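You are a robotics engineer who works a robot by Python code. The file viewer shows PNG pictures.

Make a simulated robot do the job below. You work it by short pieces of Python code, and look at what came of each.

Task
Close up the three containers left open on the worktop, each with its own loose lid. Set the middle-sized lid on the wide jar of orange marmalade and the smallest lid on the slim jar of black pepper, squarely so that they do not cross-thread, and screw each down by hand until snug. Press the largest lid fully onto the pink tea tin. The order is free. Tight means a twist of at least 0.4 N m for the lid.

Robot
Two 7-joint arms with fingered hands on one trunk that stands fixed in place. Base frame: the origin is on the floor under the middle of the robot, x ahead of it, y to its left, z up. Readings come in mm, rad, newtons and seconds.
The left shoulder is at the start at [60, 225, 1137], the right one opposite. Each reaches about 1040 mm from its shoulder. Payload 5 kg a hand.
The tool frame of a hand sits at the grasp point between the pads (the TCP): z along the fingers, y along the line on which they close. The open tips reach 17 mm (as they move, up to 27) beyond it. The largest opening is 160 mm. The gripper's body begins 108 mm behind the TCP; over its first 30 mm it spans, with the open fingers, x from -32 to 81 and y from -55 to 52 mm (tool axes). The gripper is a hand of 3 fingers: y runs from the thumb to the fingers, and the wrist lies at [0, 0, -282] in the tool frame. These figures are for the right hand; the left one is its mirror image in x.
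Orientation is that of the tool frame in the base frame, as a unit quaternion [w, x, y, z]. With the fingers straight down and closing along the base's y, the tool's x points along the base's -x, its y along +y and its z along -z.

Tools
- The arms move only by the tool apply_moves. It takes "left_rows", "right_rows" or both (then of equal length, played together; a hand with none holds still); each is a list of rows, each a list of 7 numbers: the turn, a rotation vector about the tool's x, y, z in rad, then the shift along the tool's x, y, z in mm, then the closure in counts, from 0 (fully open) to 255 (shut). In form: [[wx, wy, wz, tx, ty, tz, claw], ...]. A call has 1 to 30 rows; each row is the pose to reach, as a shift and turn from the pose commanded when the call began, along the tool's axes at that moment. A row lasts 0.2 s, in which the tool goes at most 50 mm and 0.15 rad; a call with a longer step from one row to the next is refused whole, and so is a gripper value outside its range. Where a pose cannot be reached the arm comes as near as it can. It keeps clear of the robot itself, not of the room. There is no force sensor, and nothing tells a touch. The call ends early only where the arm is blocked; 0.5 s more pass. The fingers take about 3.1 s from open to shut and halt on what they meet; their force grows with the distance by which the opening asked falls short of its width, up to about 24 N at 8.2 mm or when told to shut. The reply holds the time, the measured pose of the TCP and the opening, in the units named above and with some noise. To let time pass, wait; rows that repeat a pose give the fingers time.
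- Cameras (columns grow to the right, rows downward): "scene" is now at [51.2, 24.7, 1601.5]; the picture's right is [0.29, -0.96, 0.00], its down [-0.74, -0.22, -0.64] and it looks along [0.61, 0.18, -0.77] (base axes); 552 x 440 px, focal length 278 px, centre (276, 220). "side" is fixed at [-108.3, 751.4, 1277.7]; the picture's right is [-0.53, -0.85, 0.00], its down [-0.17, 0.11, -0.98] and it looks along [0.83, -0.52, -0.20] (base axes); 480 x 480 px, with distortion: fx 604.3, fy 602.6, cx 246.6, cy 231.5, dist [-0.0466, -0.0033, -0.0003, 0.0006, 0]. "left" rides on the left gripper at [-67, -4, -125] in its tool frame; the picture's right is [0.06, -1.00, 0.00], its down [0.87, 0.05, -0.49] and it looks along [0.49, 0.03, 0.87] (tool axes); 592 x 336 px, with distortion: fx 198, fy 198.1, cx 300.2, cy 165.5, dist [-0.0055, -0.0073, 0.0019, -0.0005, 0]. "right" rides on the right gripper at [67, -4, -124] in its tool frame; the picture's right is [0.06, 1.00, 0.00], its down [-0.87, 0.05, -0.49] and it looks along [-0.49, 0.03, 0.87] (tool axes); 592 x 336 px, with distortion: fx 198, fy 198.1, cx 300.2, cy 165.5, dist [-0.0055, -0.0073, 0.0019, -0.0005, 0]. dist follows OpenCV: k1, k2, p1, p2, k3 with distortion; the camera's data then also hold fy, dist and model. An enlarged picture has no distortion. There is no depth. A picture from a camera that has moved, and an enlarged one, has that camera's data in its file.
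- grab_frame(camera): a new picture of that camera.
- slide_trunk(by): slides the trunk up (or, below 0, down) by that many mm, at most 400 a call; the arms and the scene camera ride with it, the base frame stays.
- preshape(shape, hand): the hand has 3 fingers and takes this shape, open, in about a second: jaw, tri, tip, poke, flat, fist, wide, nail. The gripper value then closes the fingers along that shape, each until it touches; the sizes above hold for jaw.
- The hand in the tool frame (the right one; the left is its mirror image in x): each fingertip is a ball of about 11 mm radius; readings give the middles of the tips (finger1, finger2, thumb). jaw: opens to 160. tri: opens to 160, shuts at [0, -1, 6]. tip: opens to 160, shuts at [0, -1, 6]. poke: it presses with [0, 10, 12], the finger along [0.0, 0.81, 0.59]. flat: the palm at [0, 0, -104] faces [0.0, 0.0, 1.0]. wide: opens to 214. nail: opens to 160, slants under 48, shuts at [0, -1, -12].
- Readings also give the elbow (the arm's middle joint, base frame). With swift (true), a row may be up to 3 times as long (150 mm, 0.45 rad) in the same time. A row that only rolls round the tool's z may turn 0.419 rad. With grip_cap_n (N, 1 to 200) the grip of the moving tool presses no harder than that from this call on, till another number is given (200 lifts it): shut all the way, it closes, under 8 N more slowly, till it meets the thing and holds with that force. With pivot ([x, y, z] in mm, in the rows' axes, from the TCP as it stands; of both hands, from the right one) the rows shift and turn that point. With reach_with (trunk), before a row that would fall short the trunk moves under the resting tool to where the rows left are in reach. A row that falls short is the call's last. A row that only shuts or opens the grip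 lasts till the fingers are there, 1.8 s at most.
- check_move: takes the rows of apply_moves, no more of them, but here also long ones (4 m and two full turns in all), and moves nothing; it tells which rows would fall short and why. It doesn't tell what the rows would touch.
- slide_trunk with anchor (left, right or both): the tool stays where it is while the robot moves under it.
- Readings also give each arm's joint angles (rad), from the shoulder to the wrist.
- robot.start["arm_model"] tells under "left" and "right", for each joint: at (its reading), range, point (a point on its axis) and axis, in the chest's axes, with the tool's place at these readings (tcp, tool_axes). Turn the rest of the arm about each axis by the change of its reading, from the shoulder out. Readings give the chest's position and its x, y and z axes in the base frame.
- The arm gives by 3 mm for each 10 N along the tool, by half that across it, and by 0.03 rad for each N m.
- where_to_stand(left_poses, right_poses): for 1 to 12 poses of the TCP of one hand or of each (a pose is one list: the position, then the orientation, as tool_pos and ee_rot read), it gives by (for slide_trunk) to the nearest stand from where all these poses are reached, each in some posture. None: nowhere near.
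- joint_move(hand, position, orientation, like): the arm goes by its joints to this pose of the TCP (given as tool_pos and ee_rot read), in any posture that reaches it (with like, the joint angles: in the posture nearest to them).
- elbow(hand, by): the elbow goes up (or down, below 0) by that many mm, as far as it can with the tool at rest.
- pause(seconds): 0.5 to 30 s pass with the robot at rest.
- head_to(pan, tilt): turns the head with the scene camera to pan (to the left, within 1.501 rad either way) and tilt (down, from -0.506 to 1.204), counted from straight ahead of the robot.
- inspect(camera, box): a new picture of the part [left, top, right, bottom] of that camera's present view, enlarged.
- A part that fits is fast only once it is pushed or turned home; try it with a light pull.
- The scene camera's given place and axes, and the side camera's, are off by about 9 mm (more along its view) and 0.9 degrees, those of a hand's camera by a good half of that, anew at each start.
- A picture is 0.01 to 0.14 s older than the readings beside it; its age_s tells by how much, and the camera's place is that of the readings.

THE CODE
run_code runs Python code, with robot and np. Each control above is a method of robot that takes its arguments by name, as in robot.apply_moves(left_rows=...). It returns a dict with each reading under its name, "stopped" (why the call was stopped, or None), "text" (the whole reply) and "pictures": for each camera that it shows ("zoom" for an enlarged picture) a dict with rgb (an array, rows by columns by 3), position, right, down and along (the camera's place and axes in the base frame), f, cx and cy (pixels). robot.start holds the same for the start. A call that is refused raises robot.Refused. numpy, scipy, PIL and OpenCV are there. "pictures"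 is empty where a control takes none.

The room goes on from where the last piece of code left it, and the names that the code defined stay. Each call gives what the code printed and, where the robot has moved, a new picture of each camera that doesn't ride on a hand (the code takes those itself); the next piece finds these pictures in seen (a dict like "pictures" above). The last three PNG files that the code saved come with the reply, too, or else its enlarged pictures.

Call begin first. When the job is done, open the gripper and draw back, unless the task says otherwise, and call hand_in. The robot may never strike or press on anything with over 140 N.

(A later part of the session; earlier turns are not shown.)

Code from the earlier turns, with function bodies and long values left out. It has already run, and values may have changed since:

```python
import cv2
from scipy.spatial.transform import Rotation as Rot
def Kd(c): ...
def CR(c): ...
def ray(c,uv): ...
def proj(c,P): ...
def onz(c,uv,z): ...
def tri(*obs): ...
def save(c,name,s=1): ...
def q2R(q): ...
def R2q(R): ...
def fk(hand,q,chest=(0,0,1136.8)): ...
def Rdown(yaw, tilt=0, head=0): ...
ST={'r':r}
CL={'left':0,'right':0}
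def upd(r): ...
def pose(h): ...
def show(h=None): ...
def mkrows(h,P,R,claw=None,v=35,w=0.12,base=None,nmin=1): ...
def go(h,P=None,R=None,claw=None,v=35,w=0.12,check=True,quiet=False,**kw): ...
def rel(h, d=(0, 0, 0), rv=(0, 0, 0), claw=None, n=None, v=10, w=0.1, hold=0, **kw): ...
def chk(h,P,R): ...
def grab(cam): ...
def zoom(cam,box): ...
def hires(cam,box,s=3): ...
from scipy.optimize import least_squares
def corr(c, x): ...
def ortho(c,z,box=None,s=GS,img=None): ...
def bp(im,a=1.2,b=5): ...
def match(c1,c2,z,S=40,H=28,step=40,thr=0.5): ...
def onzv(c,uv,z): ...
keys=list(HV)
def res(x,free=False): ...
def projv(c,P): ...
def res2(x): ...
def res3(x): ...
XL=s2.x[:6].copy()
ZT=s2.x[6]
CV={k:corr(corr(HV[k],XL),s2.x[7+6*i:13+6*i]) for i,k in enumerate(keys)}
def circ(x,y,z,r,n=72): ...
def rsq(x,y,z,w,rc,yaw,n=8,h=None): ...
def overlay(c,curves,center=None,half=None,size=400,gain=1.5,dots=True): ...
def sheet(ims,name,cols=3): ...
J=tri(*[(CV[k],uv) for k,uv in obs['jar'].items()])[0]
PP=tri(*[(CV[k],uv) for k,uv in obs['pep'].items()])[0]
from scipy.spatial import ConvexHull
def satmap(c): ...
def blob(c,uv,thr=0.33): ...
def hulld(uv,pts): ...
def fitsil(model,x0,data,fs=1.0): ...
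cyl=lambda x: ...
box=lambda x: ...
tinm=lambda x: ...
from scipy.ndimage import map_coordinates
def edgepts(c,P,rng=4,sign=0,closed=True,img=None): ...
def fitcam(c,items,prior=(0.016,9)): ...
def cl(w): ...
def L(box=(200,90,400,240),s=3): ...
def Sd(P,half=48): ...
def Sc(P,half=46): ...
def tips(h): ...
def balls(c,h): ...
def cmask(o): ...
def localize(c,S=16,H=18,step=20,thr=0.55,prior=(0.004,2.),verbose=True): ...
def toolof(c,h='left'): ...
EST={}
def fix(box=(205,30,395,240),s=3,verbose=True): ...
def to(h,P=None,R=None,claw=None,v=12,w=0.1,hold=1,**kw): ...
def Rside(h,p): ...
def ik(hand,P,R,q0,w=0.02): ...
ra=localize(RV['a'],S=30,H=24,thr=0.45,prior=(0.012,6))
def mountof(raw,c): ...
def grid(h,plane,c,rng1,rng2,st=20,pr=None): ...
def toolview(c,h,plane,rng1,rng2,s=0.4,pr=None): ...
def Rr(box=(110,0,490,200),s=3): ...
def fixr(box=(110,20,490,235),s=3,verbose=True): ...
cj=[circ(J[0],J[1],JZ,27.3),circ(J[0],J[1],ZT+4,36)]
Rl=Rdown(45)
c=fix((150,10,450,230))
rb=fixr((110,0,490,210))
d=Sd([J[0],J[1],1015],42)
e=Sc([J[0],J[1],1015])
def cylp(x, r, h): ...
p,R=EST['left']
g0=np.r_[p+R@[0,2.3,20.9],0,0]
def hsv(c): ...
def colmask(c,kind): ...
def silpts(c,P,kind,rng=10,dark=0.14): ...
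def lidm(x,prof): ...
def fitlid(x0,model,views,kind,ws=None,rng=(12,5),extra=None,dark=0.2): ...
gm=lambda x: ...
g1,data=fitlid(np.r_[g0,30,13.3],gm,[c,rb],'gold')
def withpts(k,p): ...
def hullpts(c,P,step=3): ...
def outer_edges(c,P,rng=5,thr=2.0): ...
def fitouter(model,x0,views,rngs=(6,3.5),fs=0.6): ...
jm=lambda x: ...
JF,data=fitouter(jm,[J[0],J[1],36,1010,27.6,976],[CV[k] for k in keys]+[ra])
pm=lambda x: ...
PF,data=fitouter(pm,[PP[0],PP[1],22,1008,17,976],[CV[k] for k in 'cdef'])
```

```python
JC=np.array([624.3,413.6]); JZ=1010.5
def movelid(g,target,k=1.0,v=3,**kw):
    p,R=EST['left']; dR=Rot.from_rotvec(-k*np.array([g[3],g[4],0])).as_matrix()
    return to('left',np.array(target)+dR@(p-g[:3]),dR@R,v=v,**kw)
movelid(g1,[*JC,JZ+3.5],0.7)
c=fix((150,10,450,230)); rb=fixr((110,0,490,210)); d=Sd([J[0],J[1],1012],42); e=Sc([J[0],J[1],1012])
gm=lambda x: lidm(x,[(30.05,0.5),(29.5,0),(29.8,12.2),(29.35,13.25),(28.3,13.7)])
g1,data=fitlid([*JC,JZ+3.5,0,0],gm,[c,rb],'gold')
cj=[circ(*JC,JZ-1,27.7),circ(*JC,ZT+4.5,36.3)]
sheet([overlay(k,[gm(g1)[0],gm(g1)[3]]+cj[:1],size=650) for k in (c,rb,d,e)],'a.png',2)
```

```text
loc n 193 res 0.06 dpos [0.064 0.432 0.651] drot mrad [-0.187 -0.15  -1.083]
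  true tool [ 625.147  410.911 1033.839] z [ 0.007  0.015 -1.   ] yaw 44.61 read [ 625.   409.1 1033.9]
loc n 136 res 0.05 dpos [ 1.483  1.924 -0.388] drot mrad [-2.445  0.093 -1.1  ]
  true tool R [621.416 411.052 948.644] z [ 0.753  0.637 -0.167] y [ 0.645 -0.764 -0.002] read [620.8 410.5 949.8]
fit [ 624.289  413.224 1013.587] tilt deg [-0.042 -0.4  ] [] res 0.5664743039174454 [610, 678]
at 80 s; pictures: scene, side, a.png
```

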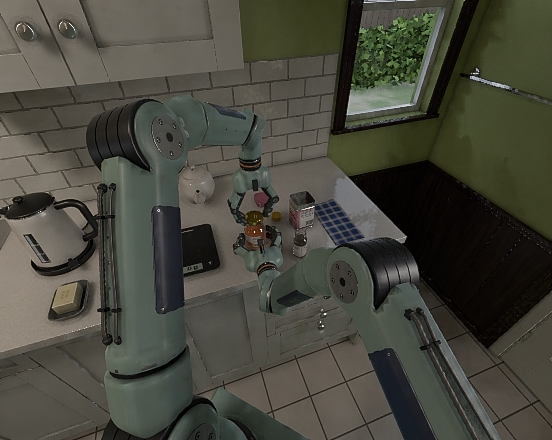

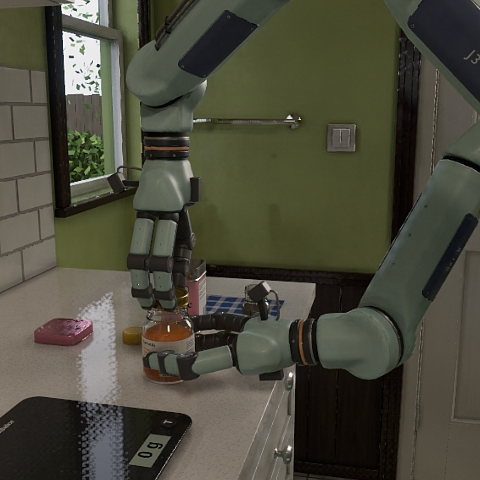

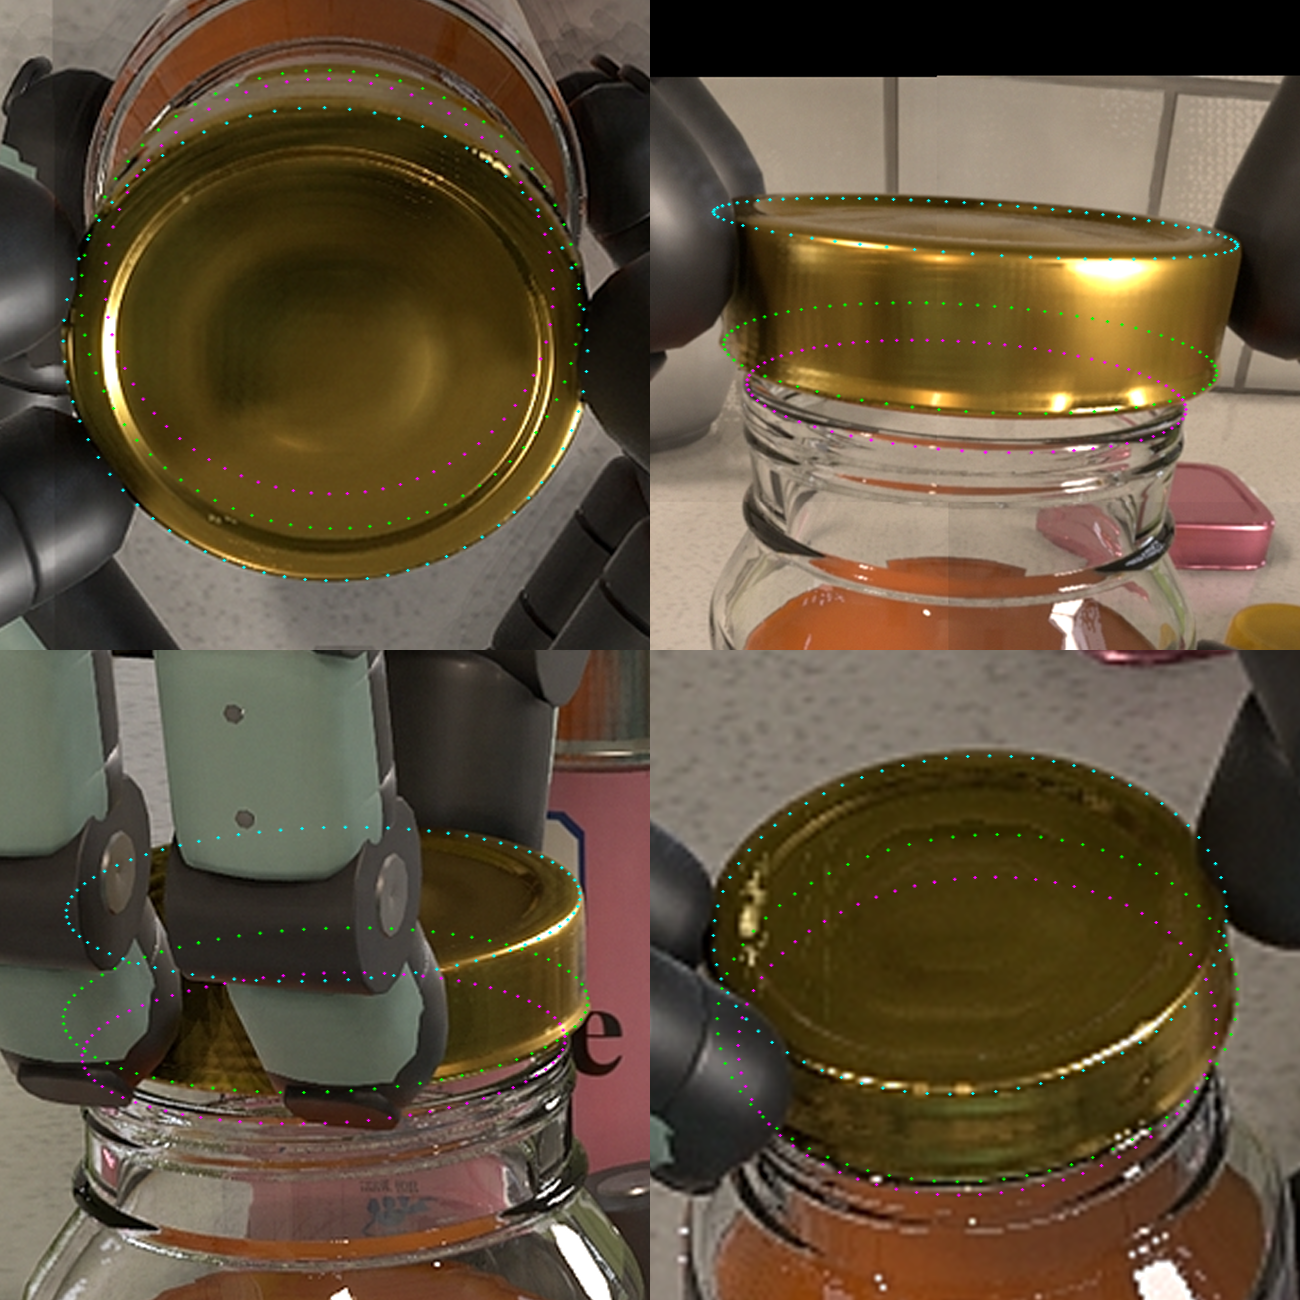

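```python
BOX=(200,0,400,112)
def qfix(verbose=False):
    c=localize(corr(zoom('left',[150,0,450,170]),XL),verbose=verbose,H=22,step=22,thr=0.45); EST['left']=toolof(c); return c
def yawof(R): return np.degrees(np.arctan2(R[1,1],R[0,1]))-90
c=qfix(True); p0=EST['left'][0].copy(); print(p0)
rel('left',[0,0.2,0]); dz=0
for i in range(7):
    rel('left',[0,0,-2],hold=1); dz-=2; c=qfix(); p,R=EST['left']; lag=p[2]-p0[2]-dz
    print(dz,p,R[:,2],'lag',round(lag,2),ST['r']['left_opening'])
    if lag>1.2: break
rb=fixr((110,0,490,210)); c=fix((150,10,450,230)); d=Sd([J[0],J[1],1008],42); e=Sc([J[0],J[1],1008])
g1,data=fitlid([*JC,EST['left'][0][2]-20.2,0,0],gm,[c,rb],'gold')
sheet([overlay(k,[gm(g1)[0],gm(g1)[3]]+cj[:1],size=600) for k in (c,rb,d,e)],'a.png',2)
```

```text
loc n 152 res 0.03 dpos [0.034 0.243 0.613] drot mrad [ 0.358 -0.451 -0.778]
[ 625.167  410.774 1033.764]
-2 [ 625.437  411.205 1032.272] [ 0.007  0.015 -1.   ] lag 0.51 53.0
-4 [ 625.511  411.466 1030.936] [ 0.007  0.015 -1.   ] lag 1.17 53.0
-6 [ 625.113  410.348 1028.297] [ 0.006  0.015 -1.   ] lag 0.53 53.0
-8 [ 625.348  410.86  1026.424] [ 0.007  0.015 -1.   ] lag 0.66 53.0
-10 [ 625.434  410.834 1024.577] [ 0.007  0.015 -1.   ] lag 0.81 52.8
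-12 [ 625.077  410.977 1023.377] [ 0.006  0.016 -1.   ] lag 1.61 52.8
loc n 134 res 0.04 dpos [ 1.538  1.934 -0.433] drot mrad [-2.339  0.121 -0.978]
  true tool R [621.615 410.906 948.681] z [ 0.753  0.637 -0.167] y [ 0.645 -0.764 -0.003] read [620.9 410.4 949.8]
loc n 180 res 0.07 dpos [0.453 0.9   0.448] drot mrad [-0.581 -1.384  0.735]
  true tool [ 625.068  411.123 1023.44 ] z [ 0.006  0.016 -1.   ] yaw 44.66 read [ 624.9  409.9 1024.4]
fit [ 623.772  413.206 1003.098] tilt deg [-0.266  0.226] [] res 0.5973076915212232 [580, 628]
at 83 s; pictures: scene, side, a.png
```

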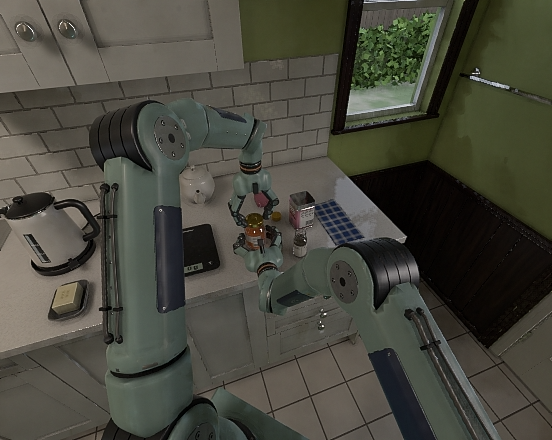

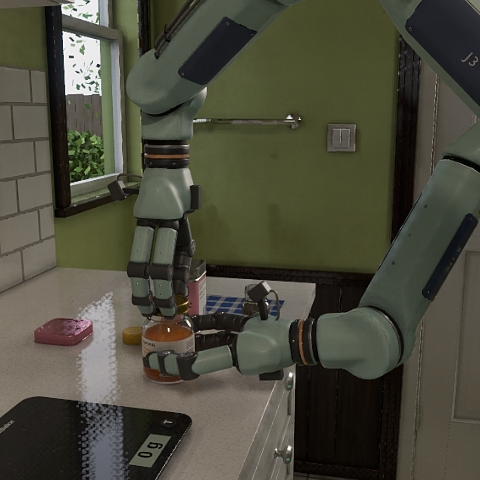

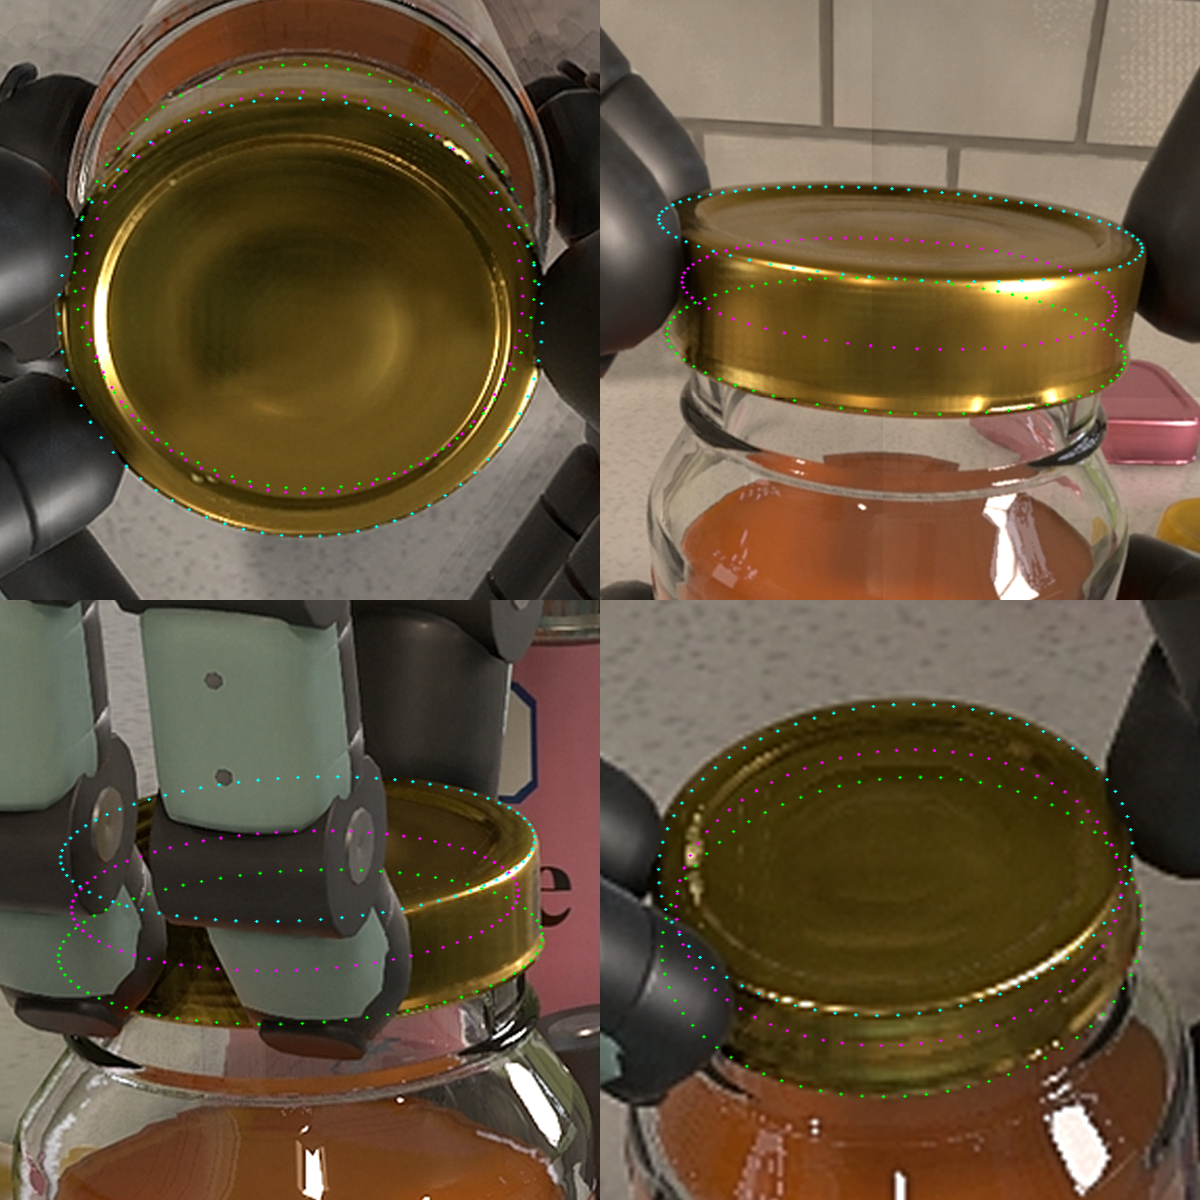

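```python
TW={}
def twist_start(center):
    p,R=EST['left']; TW.update(p=p.copy(),R=R.copy(),c=np.array([center[0],center[1],0.]),yaw=yawof(R),tot=0)
def twist(deg,dz=0,w=0.1,claw=None,hold=1,**kw):
    # clockwise from above for deg>0, about the jar's upright axis
    p,R=TW['p'],TW['R']; n=int(max(1,np.ceil(abs(np.radians(deg))/w),np.ceil(abs(dz)/3))); rows=[]
    if claw is not None: CL['left']=claw
    for k in range(1,n+1):
        Q=Rot.from_euler('z',-deg*k/n,degrees=True).as_matrix(); pk=TW['c']+Q@(p-TW['c'])+[0,0,dz*k/n]; Rk=Q@R
        rows.append(list(map(float,np.r_[Rot.from_matrix(R.T@Rk).as_rotvec(),R.T@(pk-p),CL['left']])))
    r=upd(robot.apply_moves(left_rows=rows+[rows[-1]]*hold,**kw))
    if r['stopped']: print('STOPPED',r['stopped'])
    TW.update(p=pk,R=Rk,tot=TW['tot']+deg); return r
def wrap(a): return (a+180)%360-180
def twrep():
    c=qfix(); p,R=EST['left']; r=ST['r']
    print('tot',TW['tot'],'yaw',round(yawof(R),2),'lag deg',round(wrap(yawof(R)-yawof(TW['R'])),2),'read lag',round(wrap(yawof(pose('left')[1])-yawof(TW['R'])),2),'z',round(p[2],2),'dp',p-TW['p'],'open',r['left_opening'],r['right_opening'],'q7',r['left_joint angles'][6],'tips',np.array(r['left_fingertips'])[:,0])
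    return c
def rz(): return zoom('right',[200,20,400,133])
twist_start(g1[:2]); ims=[rz()['rgb']]
twist(0,-1.2); twrep()
for i in range(5):
    twist(25,-0.2); c=twrep(); ims.append(rz()['rgb'])
sheet(ims,'a.png',2)
```

```text
tot 0 yaw 44.68 lag deg 0.03 read lag 0.01 z 1022.97 dp [-0.001 -0.273  0.732] open 52.8 64.2 q7 1.925 tips [-15.5  15.5  -0.2]
tot 25 yaw 19.98 lag deg 0.32 read lag 0.38 z 1022.51 dp [-0.121 -0.157  0.471] open 52.9 64.2 q7 1.52 tips [-15.5  14.3  -0.2]
tot 50 yaw -5.04 lag deg 0.31 read lag 0.3 z 1022.14 dp [ 0.005 -0.017  0.296] open 52.9 64.1 q7 1.101 tips [-15.5  14.3  -0.2]
tot 75 yaw -29.85 lag deg 0.5 read lag 0.33 z 1021.68 dp [-0.024  0.041  0.041] open 52.9 64.1 q7 0.693 tips [-15.5  14.3  -0.2]
tot 100 yaw -54.88 lag deg 0.46 read lag 0.32 z 1021.69 dp [-0.076 -0.147  0.251] open 52.9 64.1 q7 0.264 tips [-15.5  14.3  -0.2]
tot 125 yaw -80.11 lag deg 0.23 read lag 0.16 z 1021.12 dp [-0.011  0.125 -0.122] open 52.9 64.1 q7 -0.168 tips [-15.5  14.3  -0.2]
at 91 s; pictures: scene, side, a.png
```

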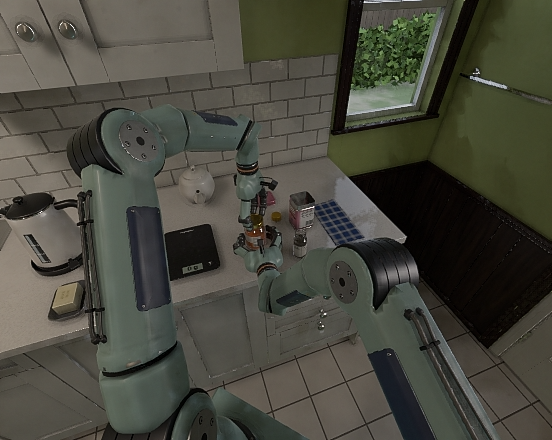

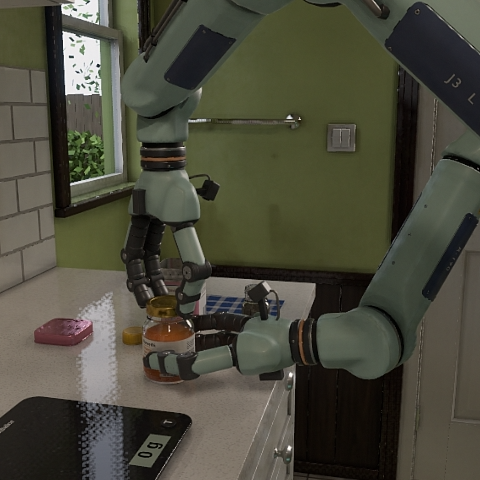

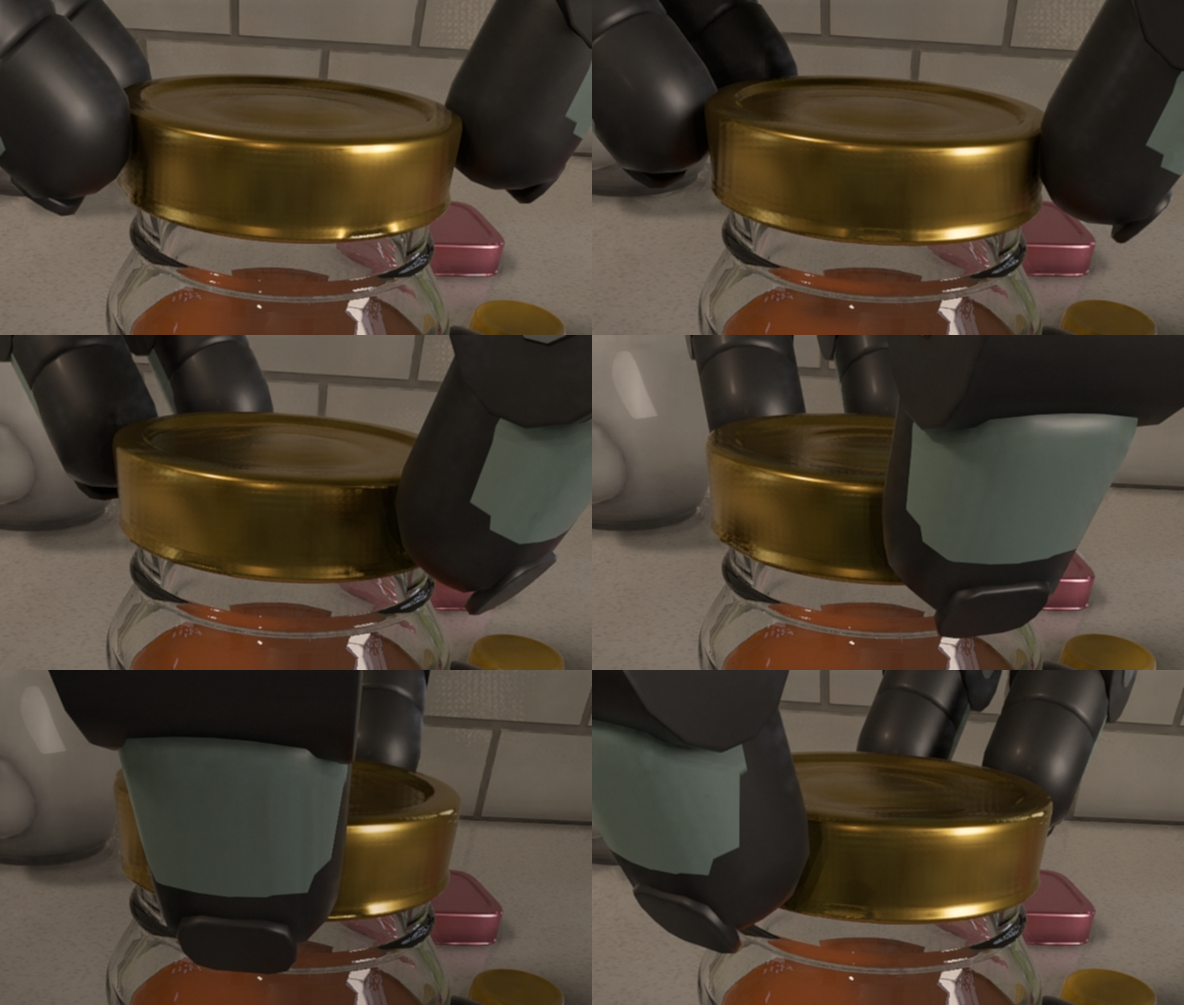

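```python
ims=[]
for i in range(6):
    twist(24,-0.35); c=twrep(); ims.append(rz()['rgb'])
    if wrap(yawof(EST['left'][1])-yawof(TW['R']))>1.0: break
sheet(ims,'a.png',2)
```

```text
tot 149 yaw -104.05 lag deg 0.29 read lag 0.06 z 1020.82 dp [ 0.055 -0.244 -0.067] open 52.8 63.8 q7 -0.576 tips [-15.5  14.3  -0.2]
tot 173 yaw -127.99 lag deg 0.35 read lag 0.3 z 1020.46 dp [ 0.117 -0.207 -0.084] open 52.8 63.8 q7 -0.99 tips [-15.5  14.3  -0.2]
tot 197 yaw -152.09 lag deg 0.25 read lag 0.11 z 1019.9 dp [-0.042 -0.787 -0.29 ] open 52.8 63.8 q7 -1.398 tips [-15.5  14.3  -0.2]
tot 221 yaw -176.09 lag deg 0.25 read lag 0.13 z 1019.65 dp [-0.283 -0.784 -0.189] open 52.7 63.8 q7 -1.805 tips [-15.5  14.3  -0.2]
tot 245 yaw -199.87 lag deg 0.48 read lag 0.42 z 1019.49 dp [-0.296 -0.681  0.003] open 52.7 63.8 q7 -2.203 tips [-15.5  14.3  -0.2]
tot 269 yaw -223.12 lag deg 1.22 read lag 1.17 z 1019.0 dp [ 0.316 -0.479 -0.14 ] open 52.7 64.1 q7 -2.595 tips [-15.5  15.3  -0.2]
at 99 s; pictures: scene, side, a.png
```

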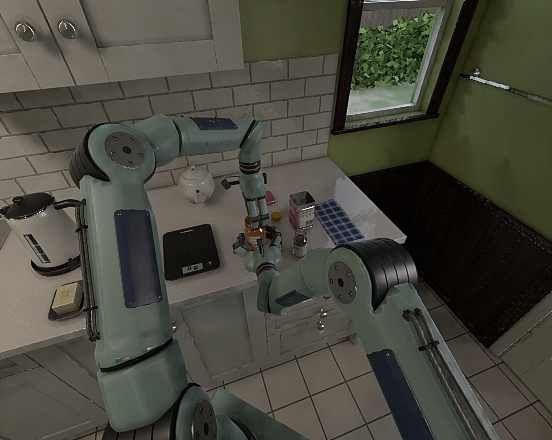

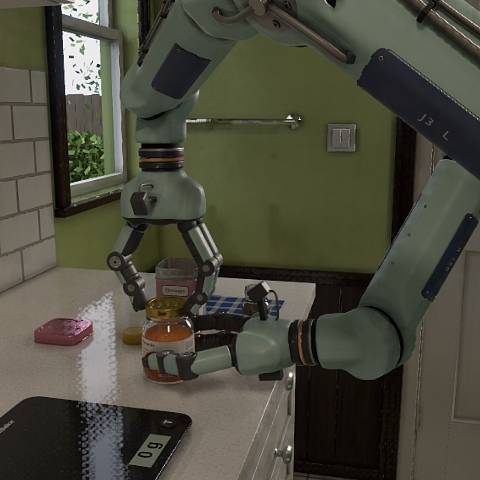

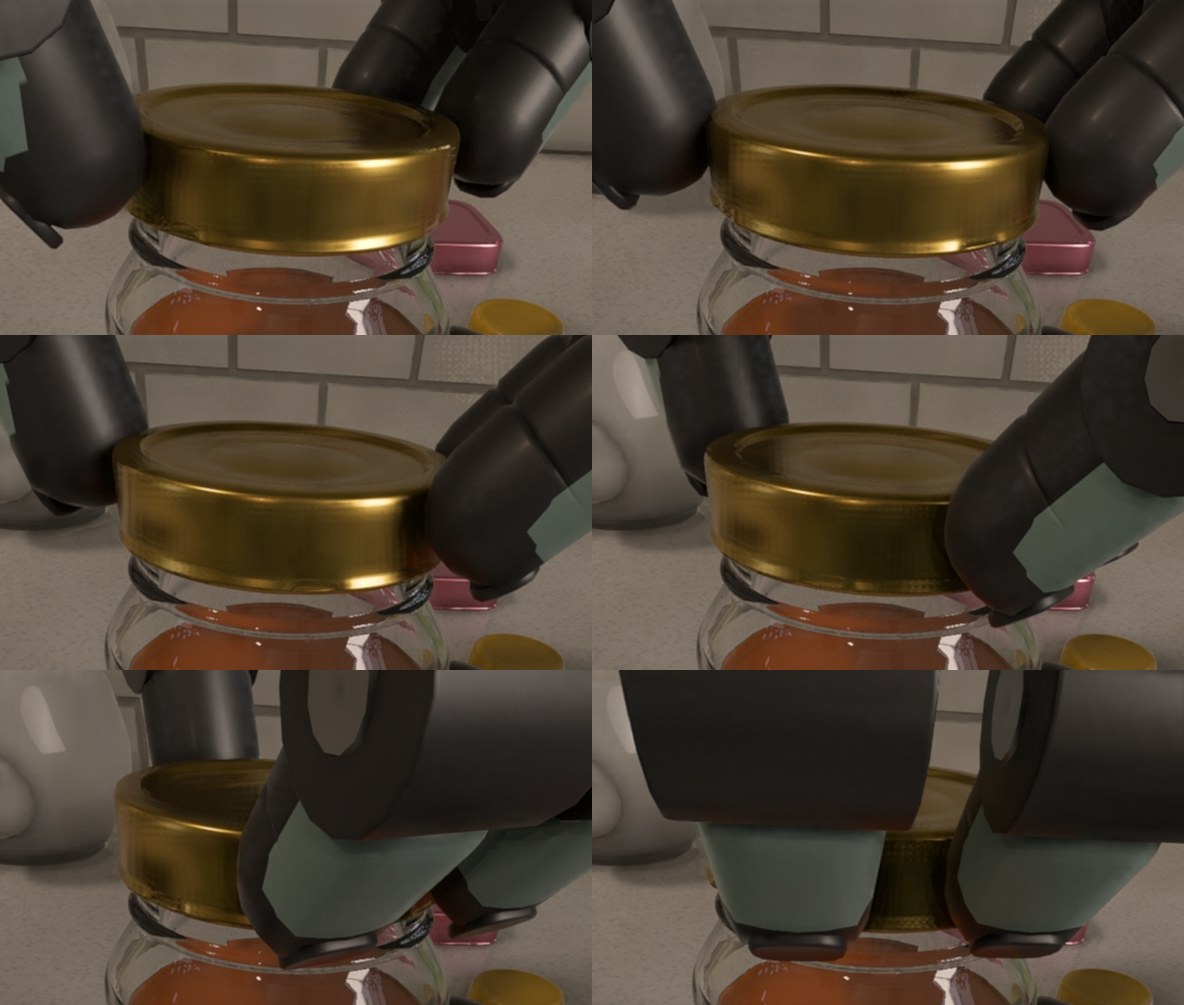

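```python
jb0=zoom('right',[200,110,400,260])
r=twist(0,0,claw=cl(76),hold=3); twrep(); a0=rz()
twist(-140,3,w=0.14); twist(-130,-3,w=0.14); twrep()
p,R=EST['left']; to('left',np.array([*JC,1015.5])-Rdown(45)@[0,2.0,0],Rdown(45)); c=fix((150,10,450,230)); a1=rz()
rb=fixr((110,0,490,210)); g1,data=fitlid([*JC,999,0,0],gm,[c,rb],'gold')
r=rel('left',claw=255,hold=4,grip_cap_n=200); r=upd(robot.pause(seconds=0.5)); print(r['left_opening'],r['left_fingertips']); a2=rz()
c=qfix(); print(EST['left'][0],yawof(EST['left'][1]))
sheet([a0['rgb'],a1['rgb'],a2['rgb'],jb0['rgb']],'a.png',2)
```

```text
tot 269 yaw -224.07 lag deg 0.27 read lag 0.19 z 1018.13 dp [-0.331  0.633 -1.006] open 75.4 64.1 q7 -2.609 tips [-15.3  15.6  -0.5]
tot -1 yaw 45.79 lag deg 0.13 read lag 0.24 z 1017.33 dp [-0.427 -0.939 -1.812] open 75.4 64.1 q7 1.955 tips [-15.3  15.6  -0.5]
loc n 168 res 0.06 dpos [ 1.064  1.168 -0.432] drot mrad [-0.29  -0.079 -1.095]
  true tool [ 626.22   412.291 1016.284] z [ 0.002  0.001 -1.   ] yaw 45.28 read [ 626.4  411.  1017.4]
loc n 132 res 0.05 dpos [ 1.497  1.4   -2.356] drot mrad [-2.617  1.013 -0.735]
  true tool R [621.61  410.995 948.576] z [ 0.753  0.635 -0.17 ] y [ 0.644 -0.765 -0.003] read [619.7 408.4 949.4]
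fit [622.313 413.229 999.208] tilt deg [-1.712  2.15 ] [] res 0.9727726873206279 [687, 751]
51.7 [[-15.3, 37.1, 5.9], [14.3, 37.9, 5.6], [0.3, -36.2, 4.5]]
[ 625.974  412.059 1015.678] 45.190602009656686
at 112 s; pictures: scene, side, a.png
```

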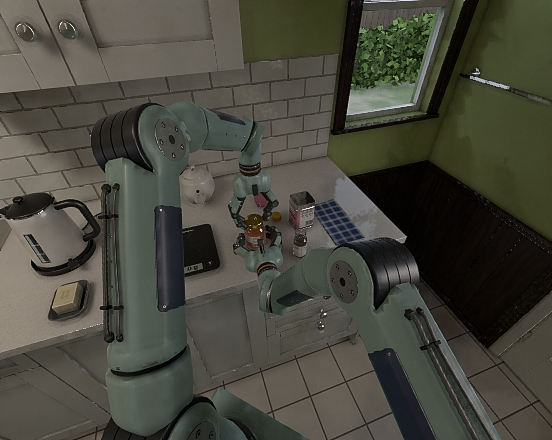

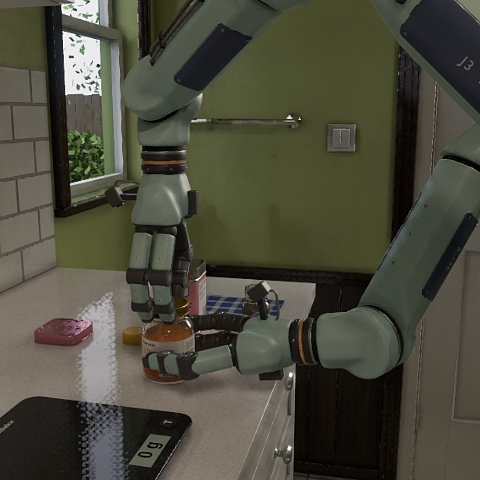

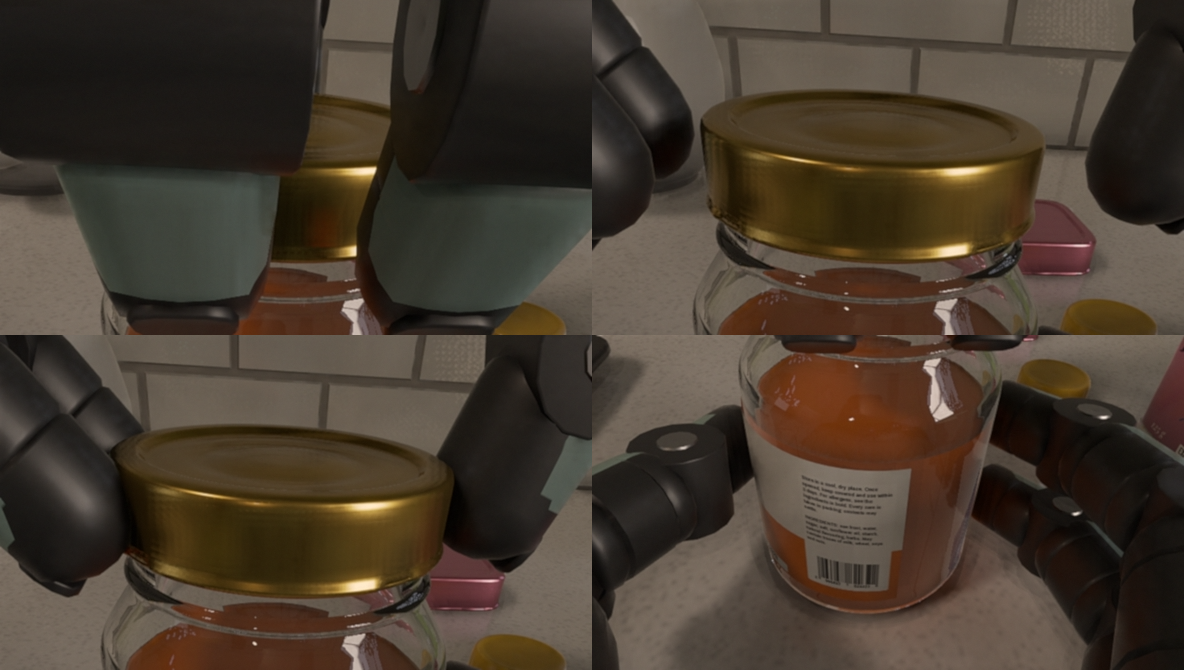

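```python
twist_start([623.8,413.3]); ims=[]
def rz2(): return zoom('right',[150,40,450,260])
ims.append(rz2()['rgb'])
for i in range(5):
    twist(4,0,w=0.04); c=twrep(); ims.append(rz2()['rgb'])
    if wrap(yawof(EST['left'][1])-yawof(TW['R']))>1.9: break
sheet(ims,'a.png',2)
```

```text
tot 4 yaw 41.71 lag deg 0.52 read lag 0.5 z 1015.7 dp [-0.338  0.344  0.018] open 51.6 64.1 q7 1.864 tips [-15.3  14.3   0.3]
tot 8 yaw 37.96 lag deg 0.77 read lag 0.73 z 1015.66 dp [-0.235  0.53  -0.013] open 51.5 64.1 q7 1.803 tips [-15.3  14.3   0.3]
tot 12 yaw 34.26 lag deg 1.07 read lag 1.0 z 1015.64 dp [-0.177  0.686 -0.039] open 51.5 64.2 q7 1.749 tips [-15.3  14.3   0.3]
tot 16 yaw 30.42 lag deg 1.23 read lag 1.19 z 1015.63 dp [ 0.032  0.46  -0.043] open 51.5 64.3 q7 1.679 tips [-15.3  14.3   0.3]
tot 20 yaw 26.46 lag deg 1.27 read lag 1.16 z 1015.77 dp [-1.122 -0.029  0.096] open 51.3 64.3 q7 1.614 tips [-15.3  14.3   0.3]
at 116 s; pictures: scene, side, a.png
```

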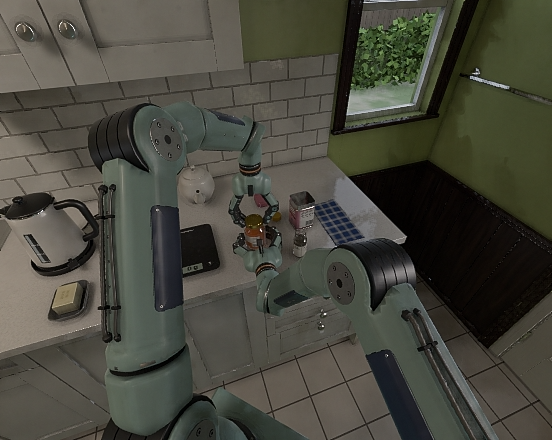

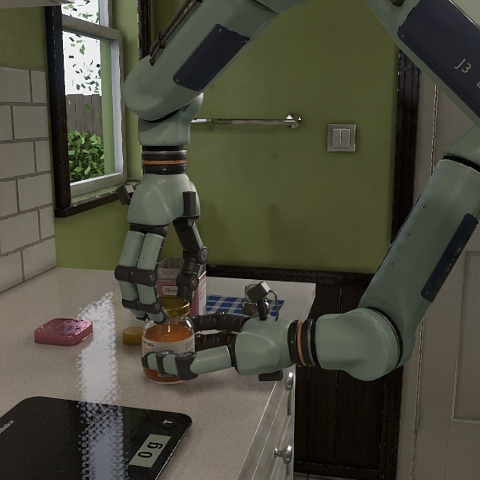

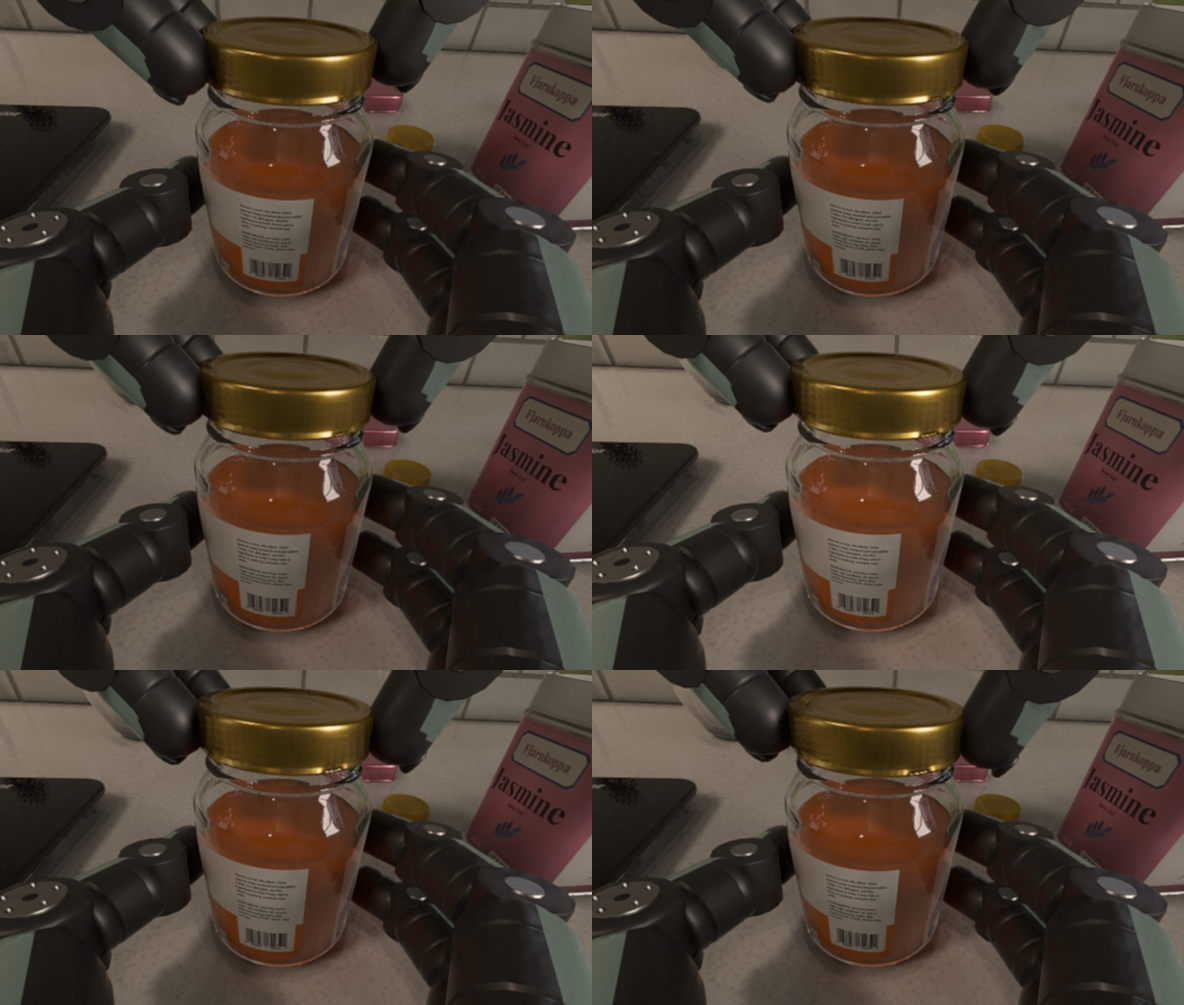

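```python
def rz3(): return [zoom('right',[225,55,365,135])['rgb'],zoom('right',[225,165,365,245])['rgb']]
ims=rz3()
for i in range(2):
    twist(8,0,w=0.04); c=twrep(); ims+=rz3()
sheet(ims,'a.png',2)
```

```text
tot 28 yaw 18.19 lag deg 1.0 read lag 1.0 z 1016.04 dp [-0.79   1.001  0.366] open 51.1 63.7 q7 1.471 tips [-15.3  14.5   0.3]
tot 36 yaw 10.65 lag deg 1.46 read lag 1.48 z 1016.53 dp [-0.775  0.209  0.854] open 50.8 62.8 q7 1.347 tips [-15.3  14.5   0. ]
at 119 s; pictures: scene, side, a.png
```

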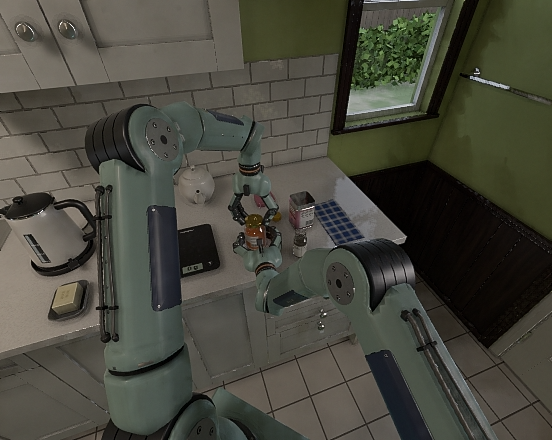

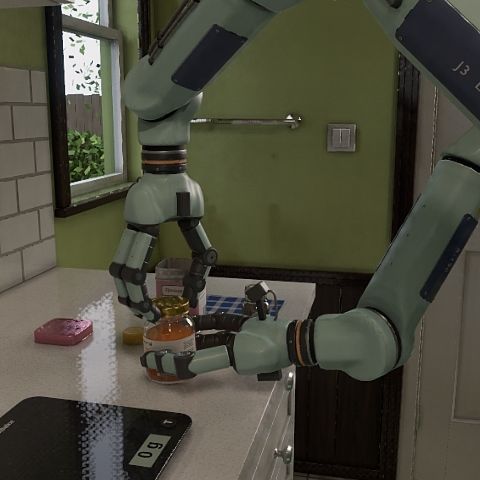

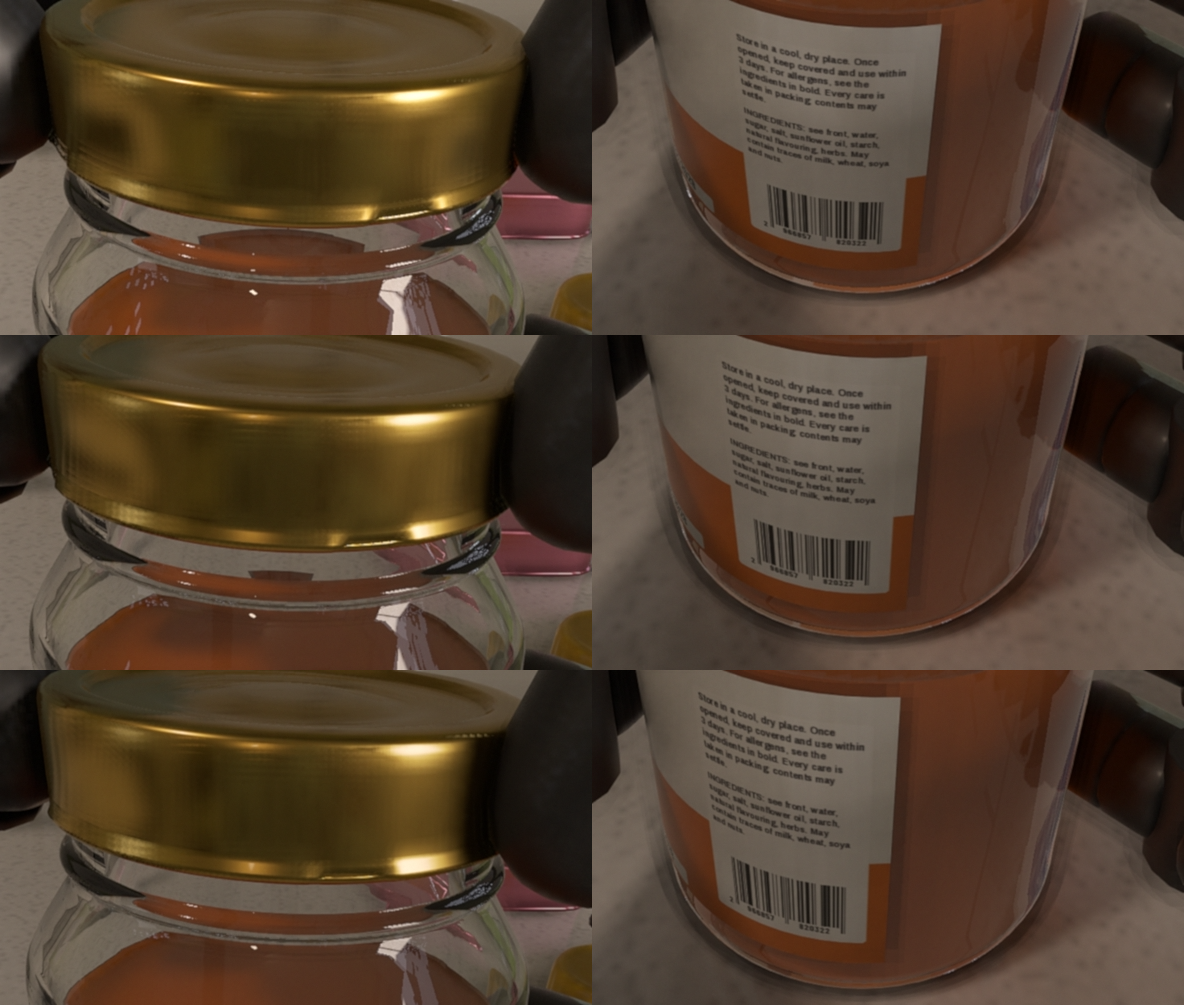

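```python
for i in range(7):
    twist(-3,0,w=0.03); c=twrep()
    if wrap(yawof(EST['left'][1])-yawof(TW['R']))<0.15: break
ims=[Sd([J[0],J[1],965],60)['rgb']]
r=rel('right',claw=cl(68),hold=2); ims.append(Sd([J[0],J[1],965],60)['rgb'])
r=rel('right',claw=cl(90),hold=2); twrep(); ims.append(Sd([J[0],J[1],965],60)['rgb'])
sheet(ims,'a.png',3)
```

```text
tot 33 yaw 12.96 lag deg 0.77 read lag 0.78 z 1016.61 dp [-0.488 -0.393  0.933] open 50.7 62.3 q7 1.388 tips [-14.8  14.5   0. ]
tot 30 yaw 15.7 lag deg 0.51 read lag 0.55 z 1016.6 dp [-0.095 -0.011  0.923] open 50.7 62.2 q7 1.426 tips [-14.8  14.5   0. ]
tot 27 yaw 18.06 lag deg -0.13 read lag -0.24 z 1016.68 dp [-0.248 -0.224  1.   ] open 50.1 61.7 q7 1.466 tips [-14.8  14.5   0. ]
tot 27 yaw 18.05 lag deg -0.14 read lag -0.0 z 1015.86 dp [0.565 0.348 0.186] open 50.3 88.9 q7 1.473 tips [-14.8  14.5   0. ]
at 124 s; pictures: scene, side, a.png
```

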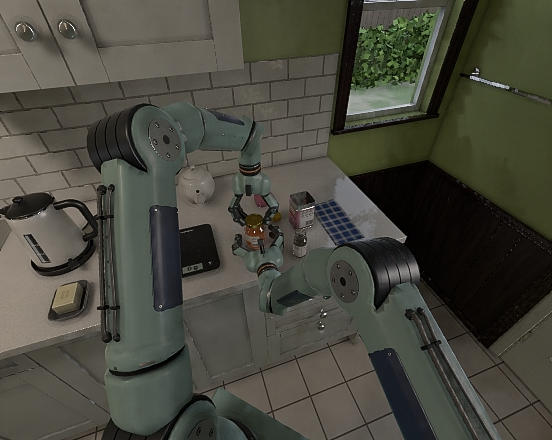

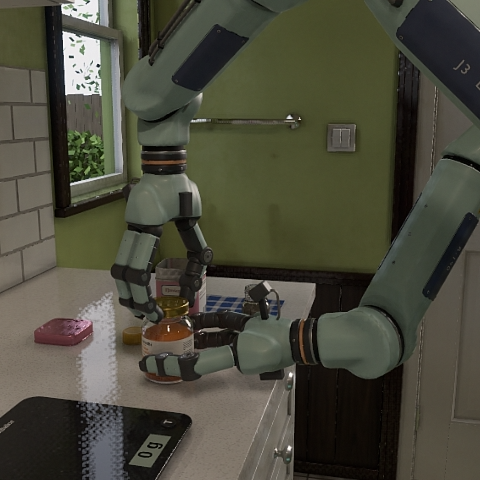

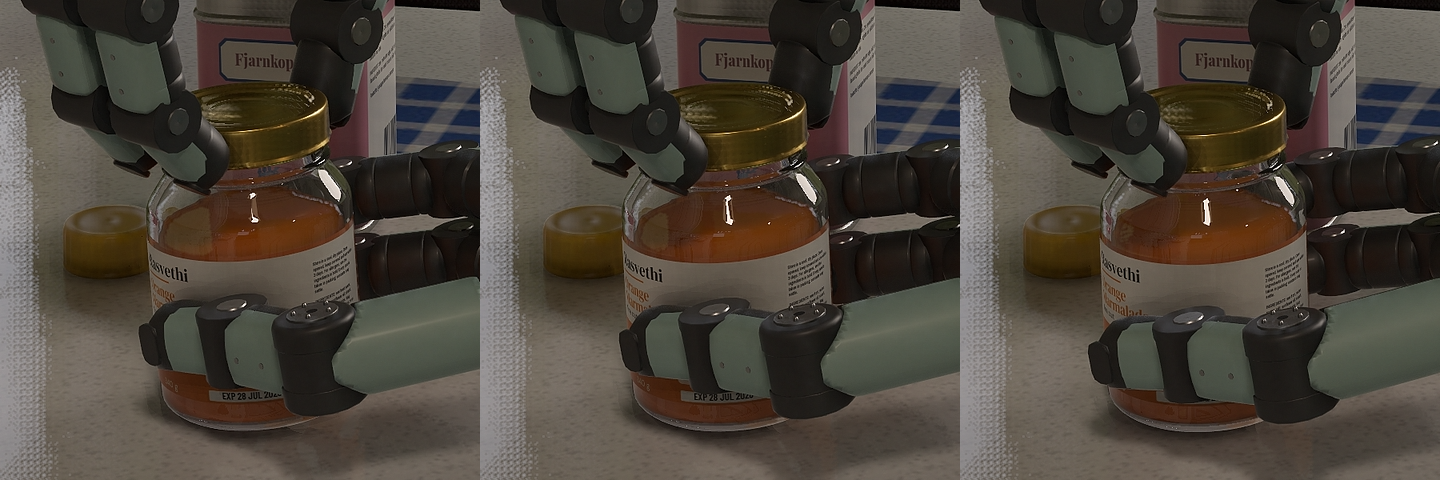

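```python
for w in (56,62,80): rel('left',claw=cl(w),hold=1)
rel('left',[0,0,50],v=10)
c=fix((150,10,450,230)); rb=fixr((110,0,490,300)); d=Sd([J[0],J[1],965],55); e=Sc([J[0],J[1],965])
g1,data=fitlid([*JC,999,0,0],gm,[c,rb],'gold')
sheet([overlay(k,[gm(g1)[0],gm(g1)[3],circ(g1[0],g1[1],ZT+4.5,36.3)],size=600) for k in (c,rb,d,e)],'a.png',2)
```

```text
loc n 264 res 0.07 dpos [ 0.18   0.174 -0.007] drot mrad [-1.353 -0.765 -0.157]
  true tool [ 625.051  411.135 1066.795] z [ 0.001 -0.001 -1.   ] yaw 18.04 read [ 624.7  410.7 1065.8]
loc n 129 res 0.05 dpos [ 1.463  1.54  -2.003] drot mrad [-1.336 -0.556 -1.433]
  true tool R [621.097 409.994 949.273] z [ 0.754  0.636 -0.167] y [ 0.644 -0.765 -0.003] read [621.5 409.8 950.2]
fit [624.428 412.912 999.965] tilt deg [-0.287  0.045] [] res 0.6162813786638566 [653, 649]
at 129 s; pictures: scene, side, a.png
```

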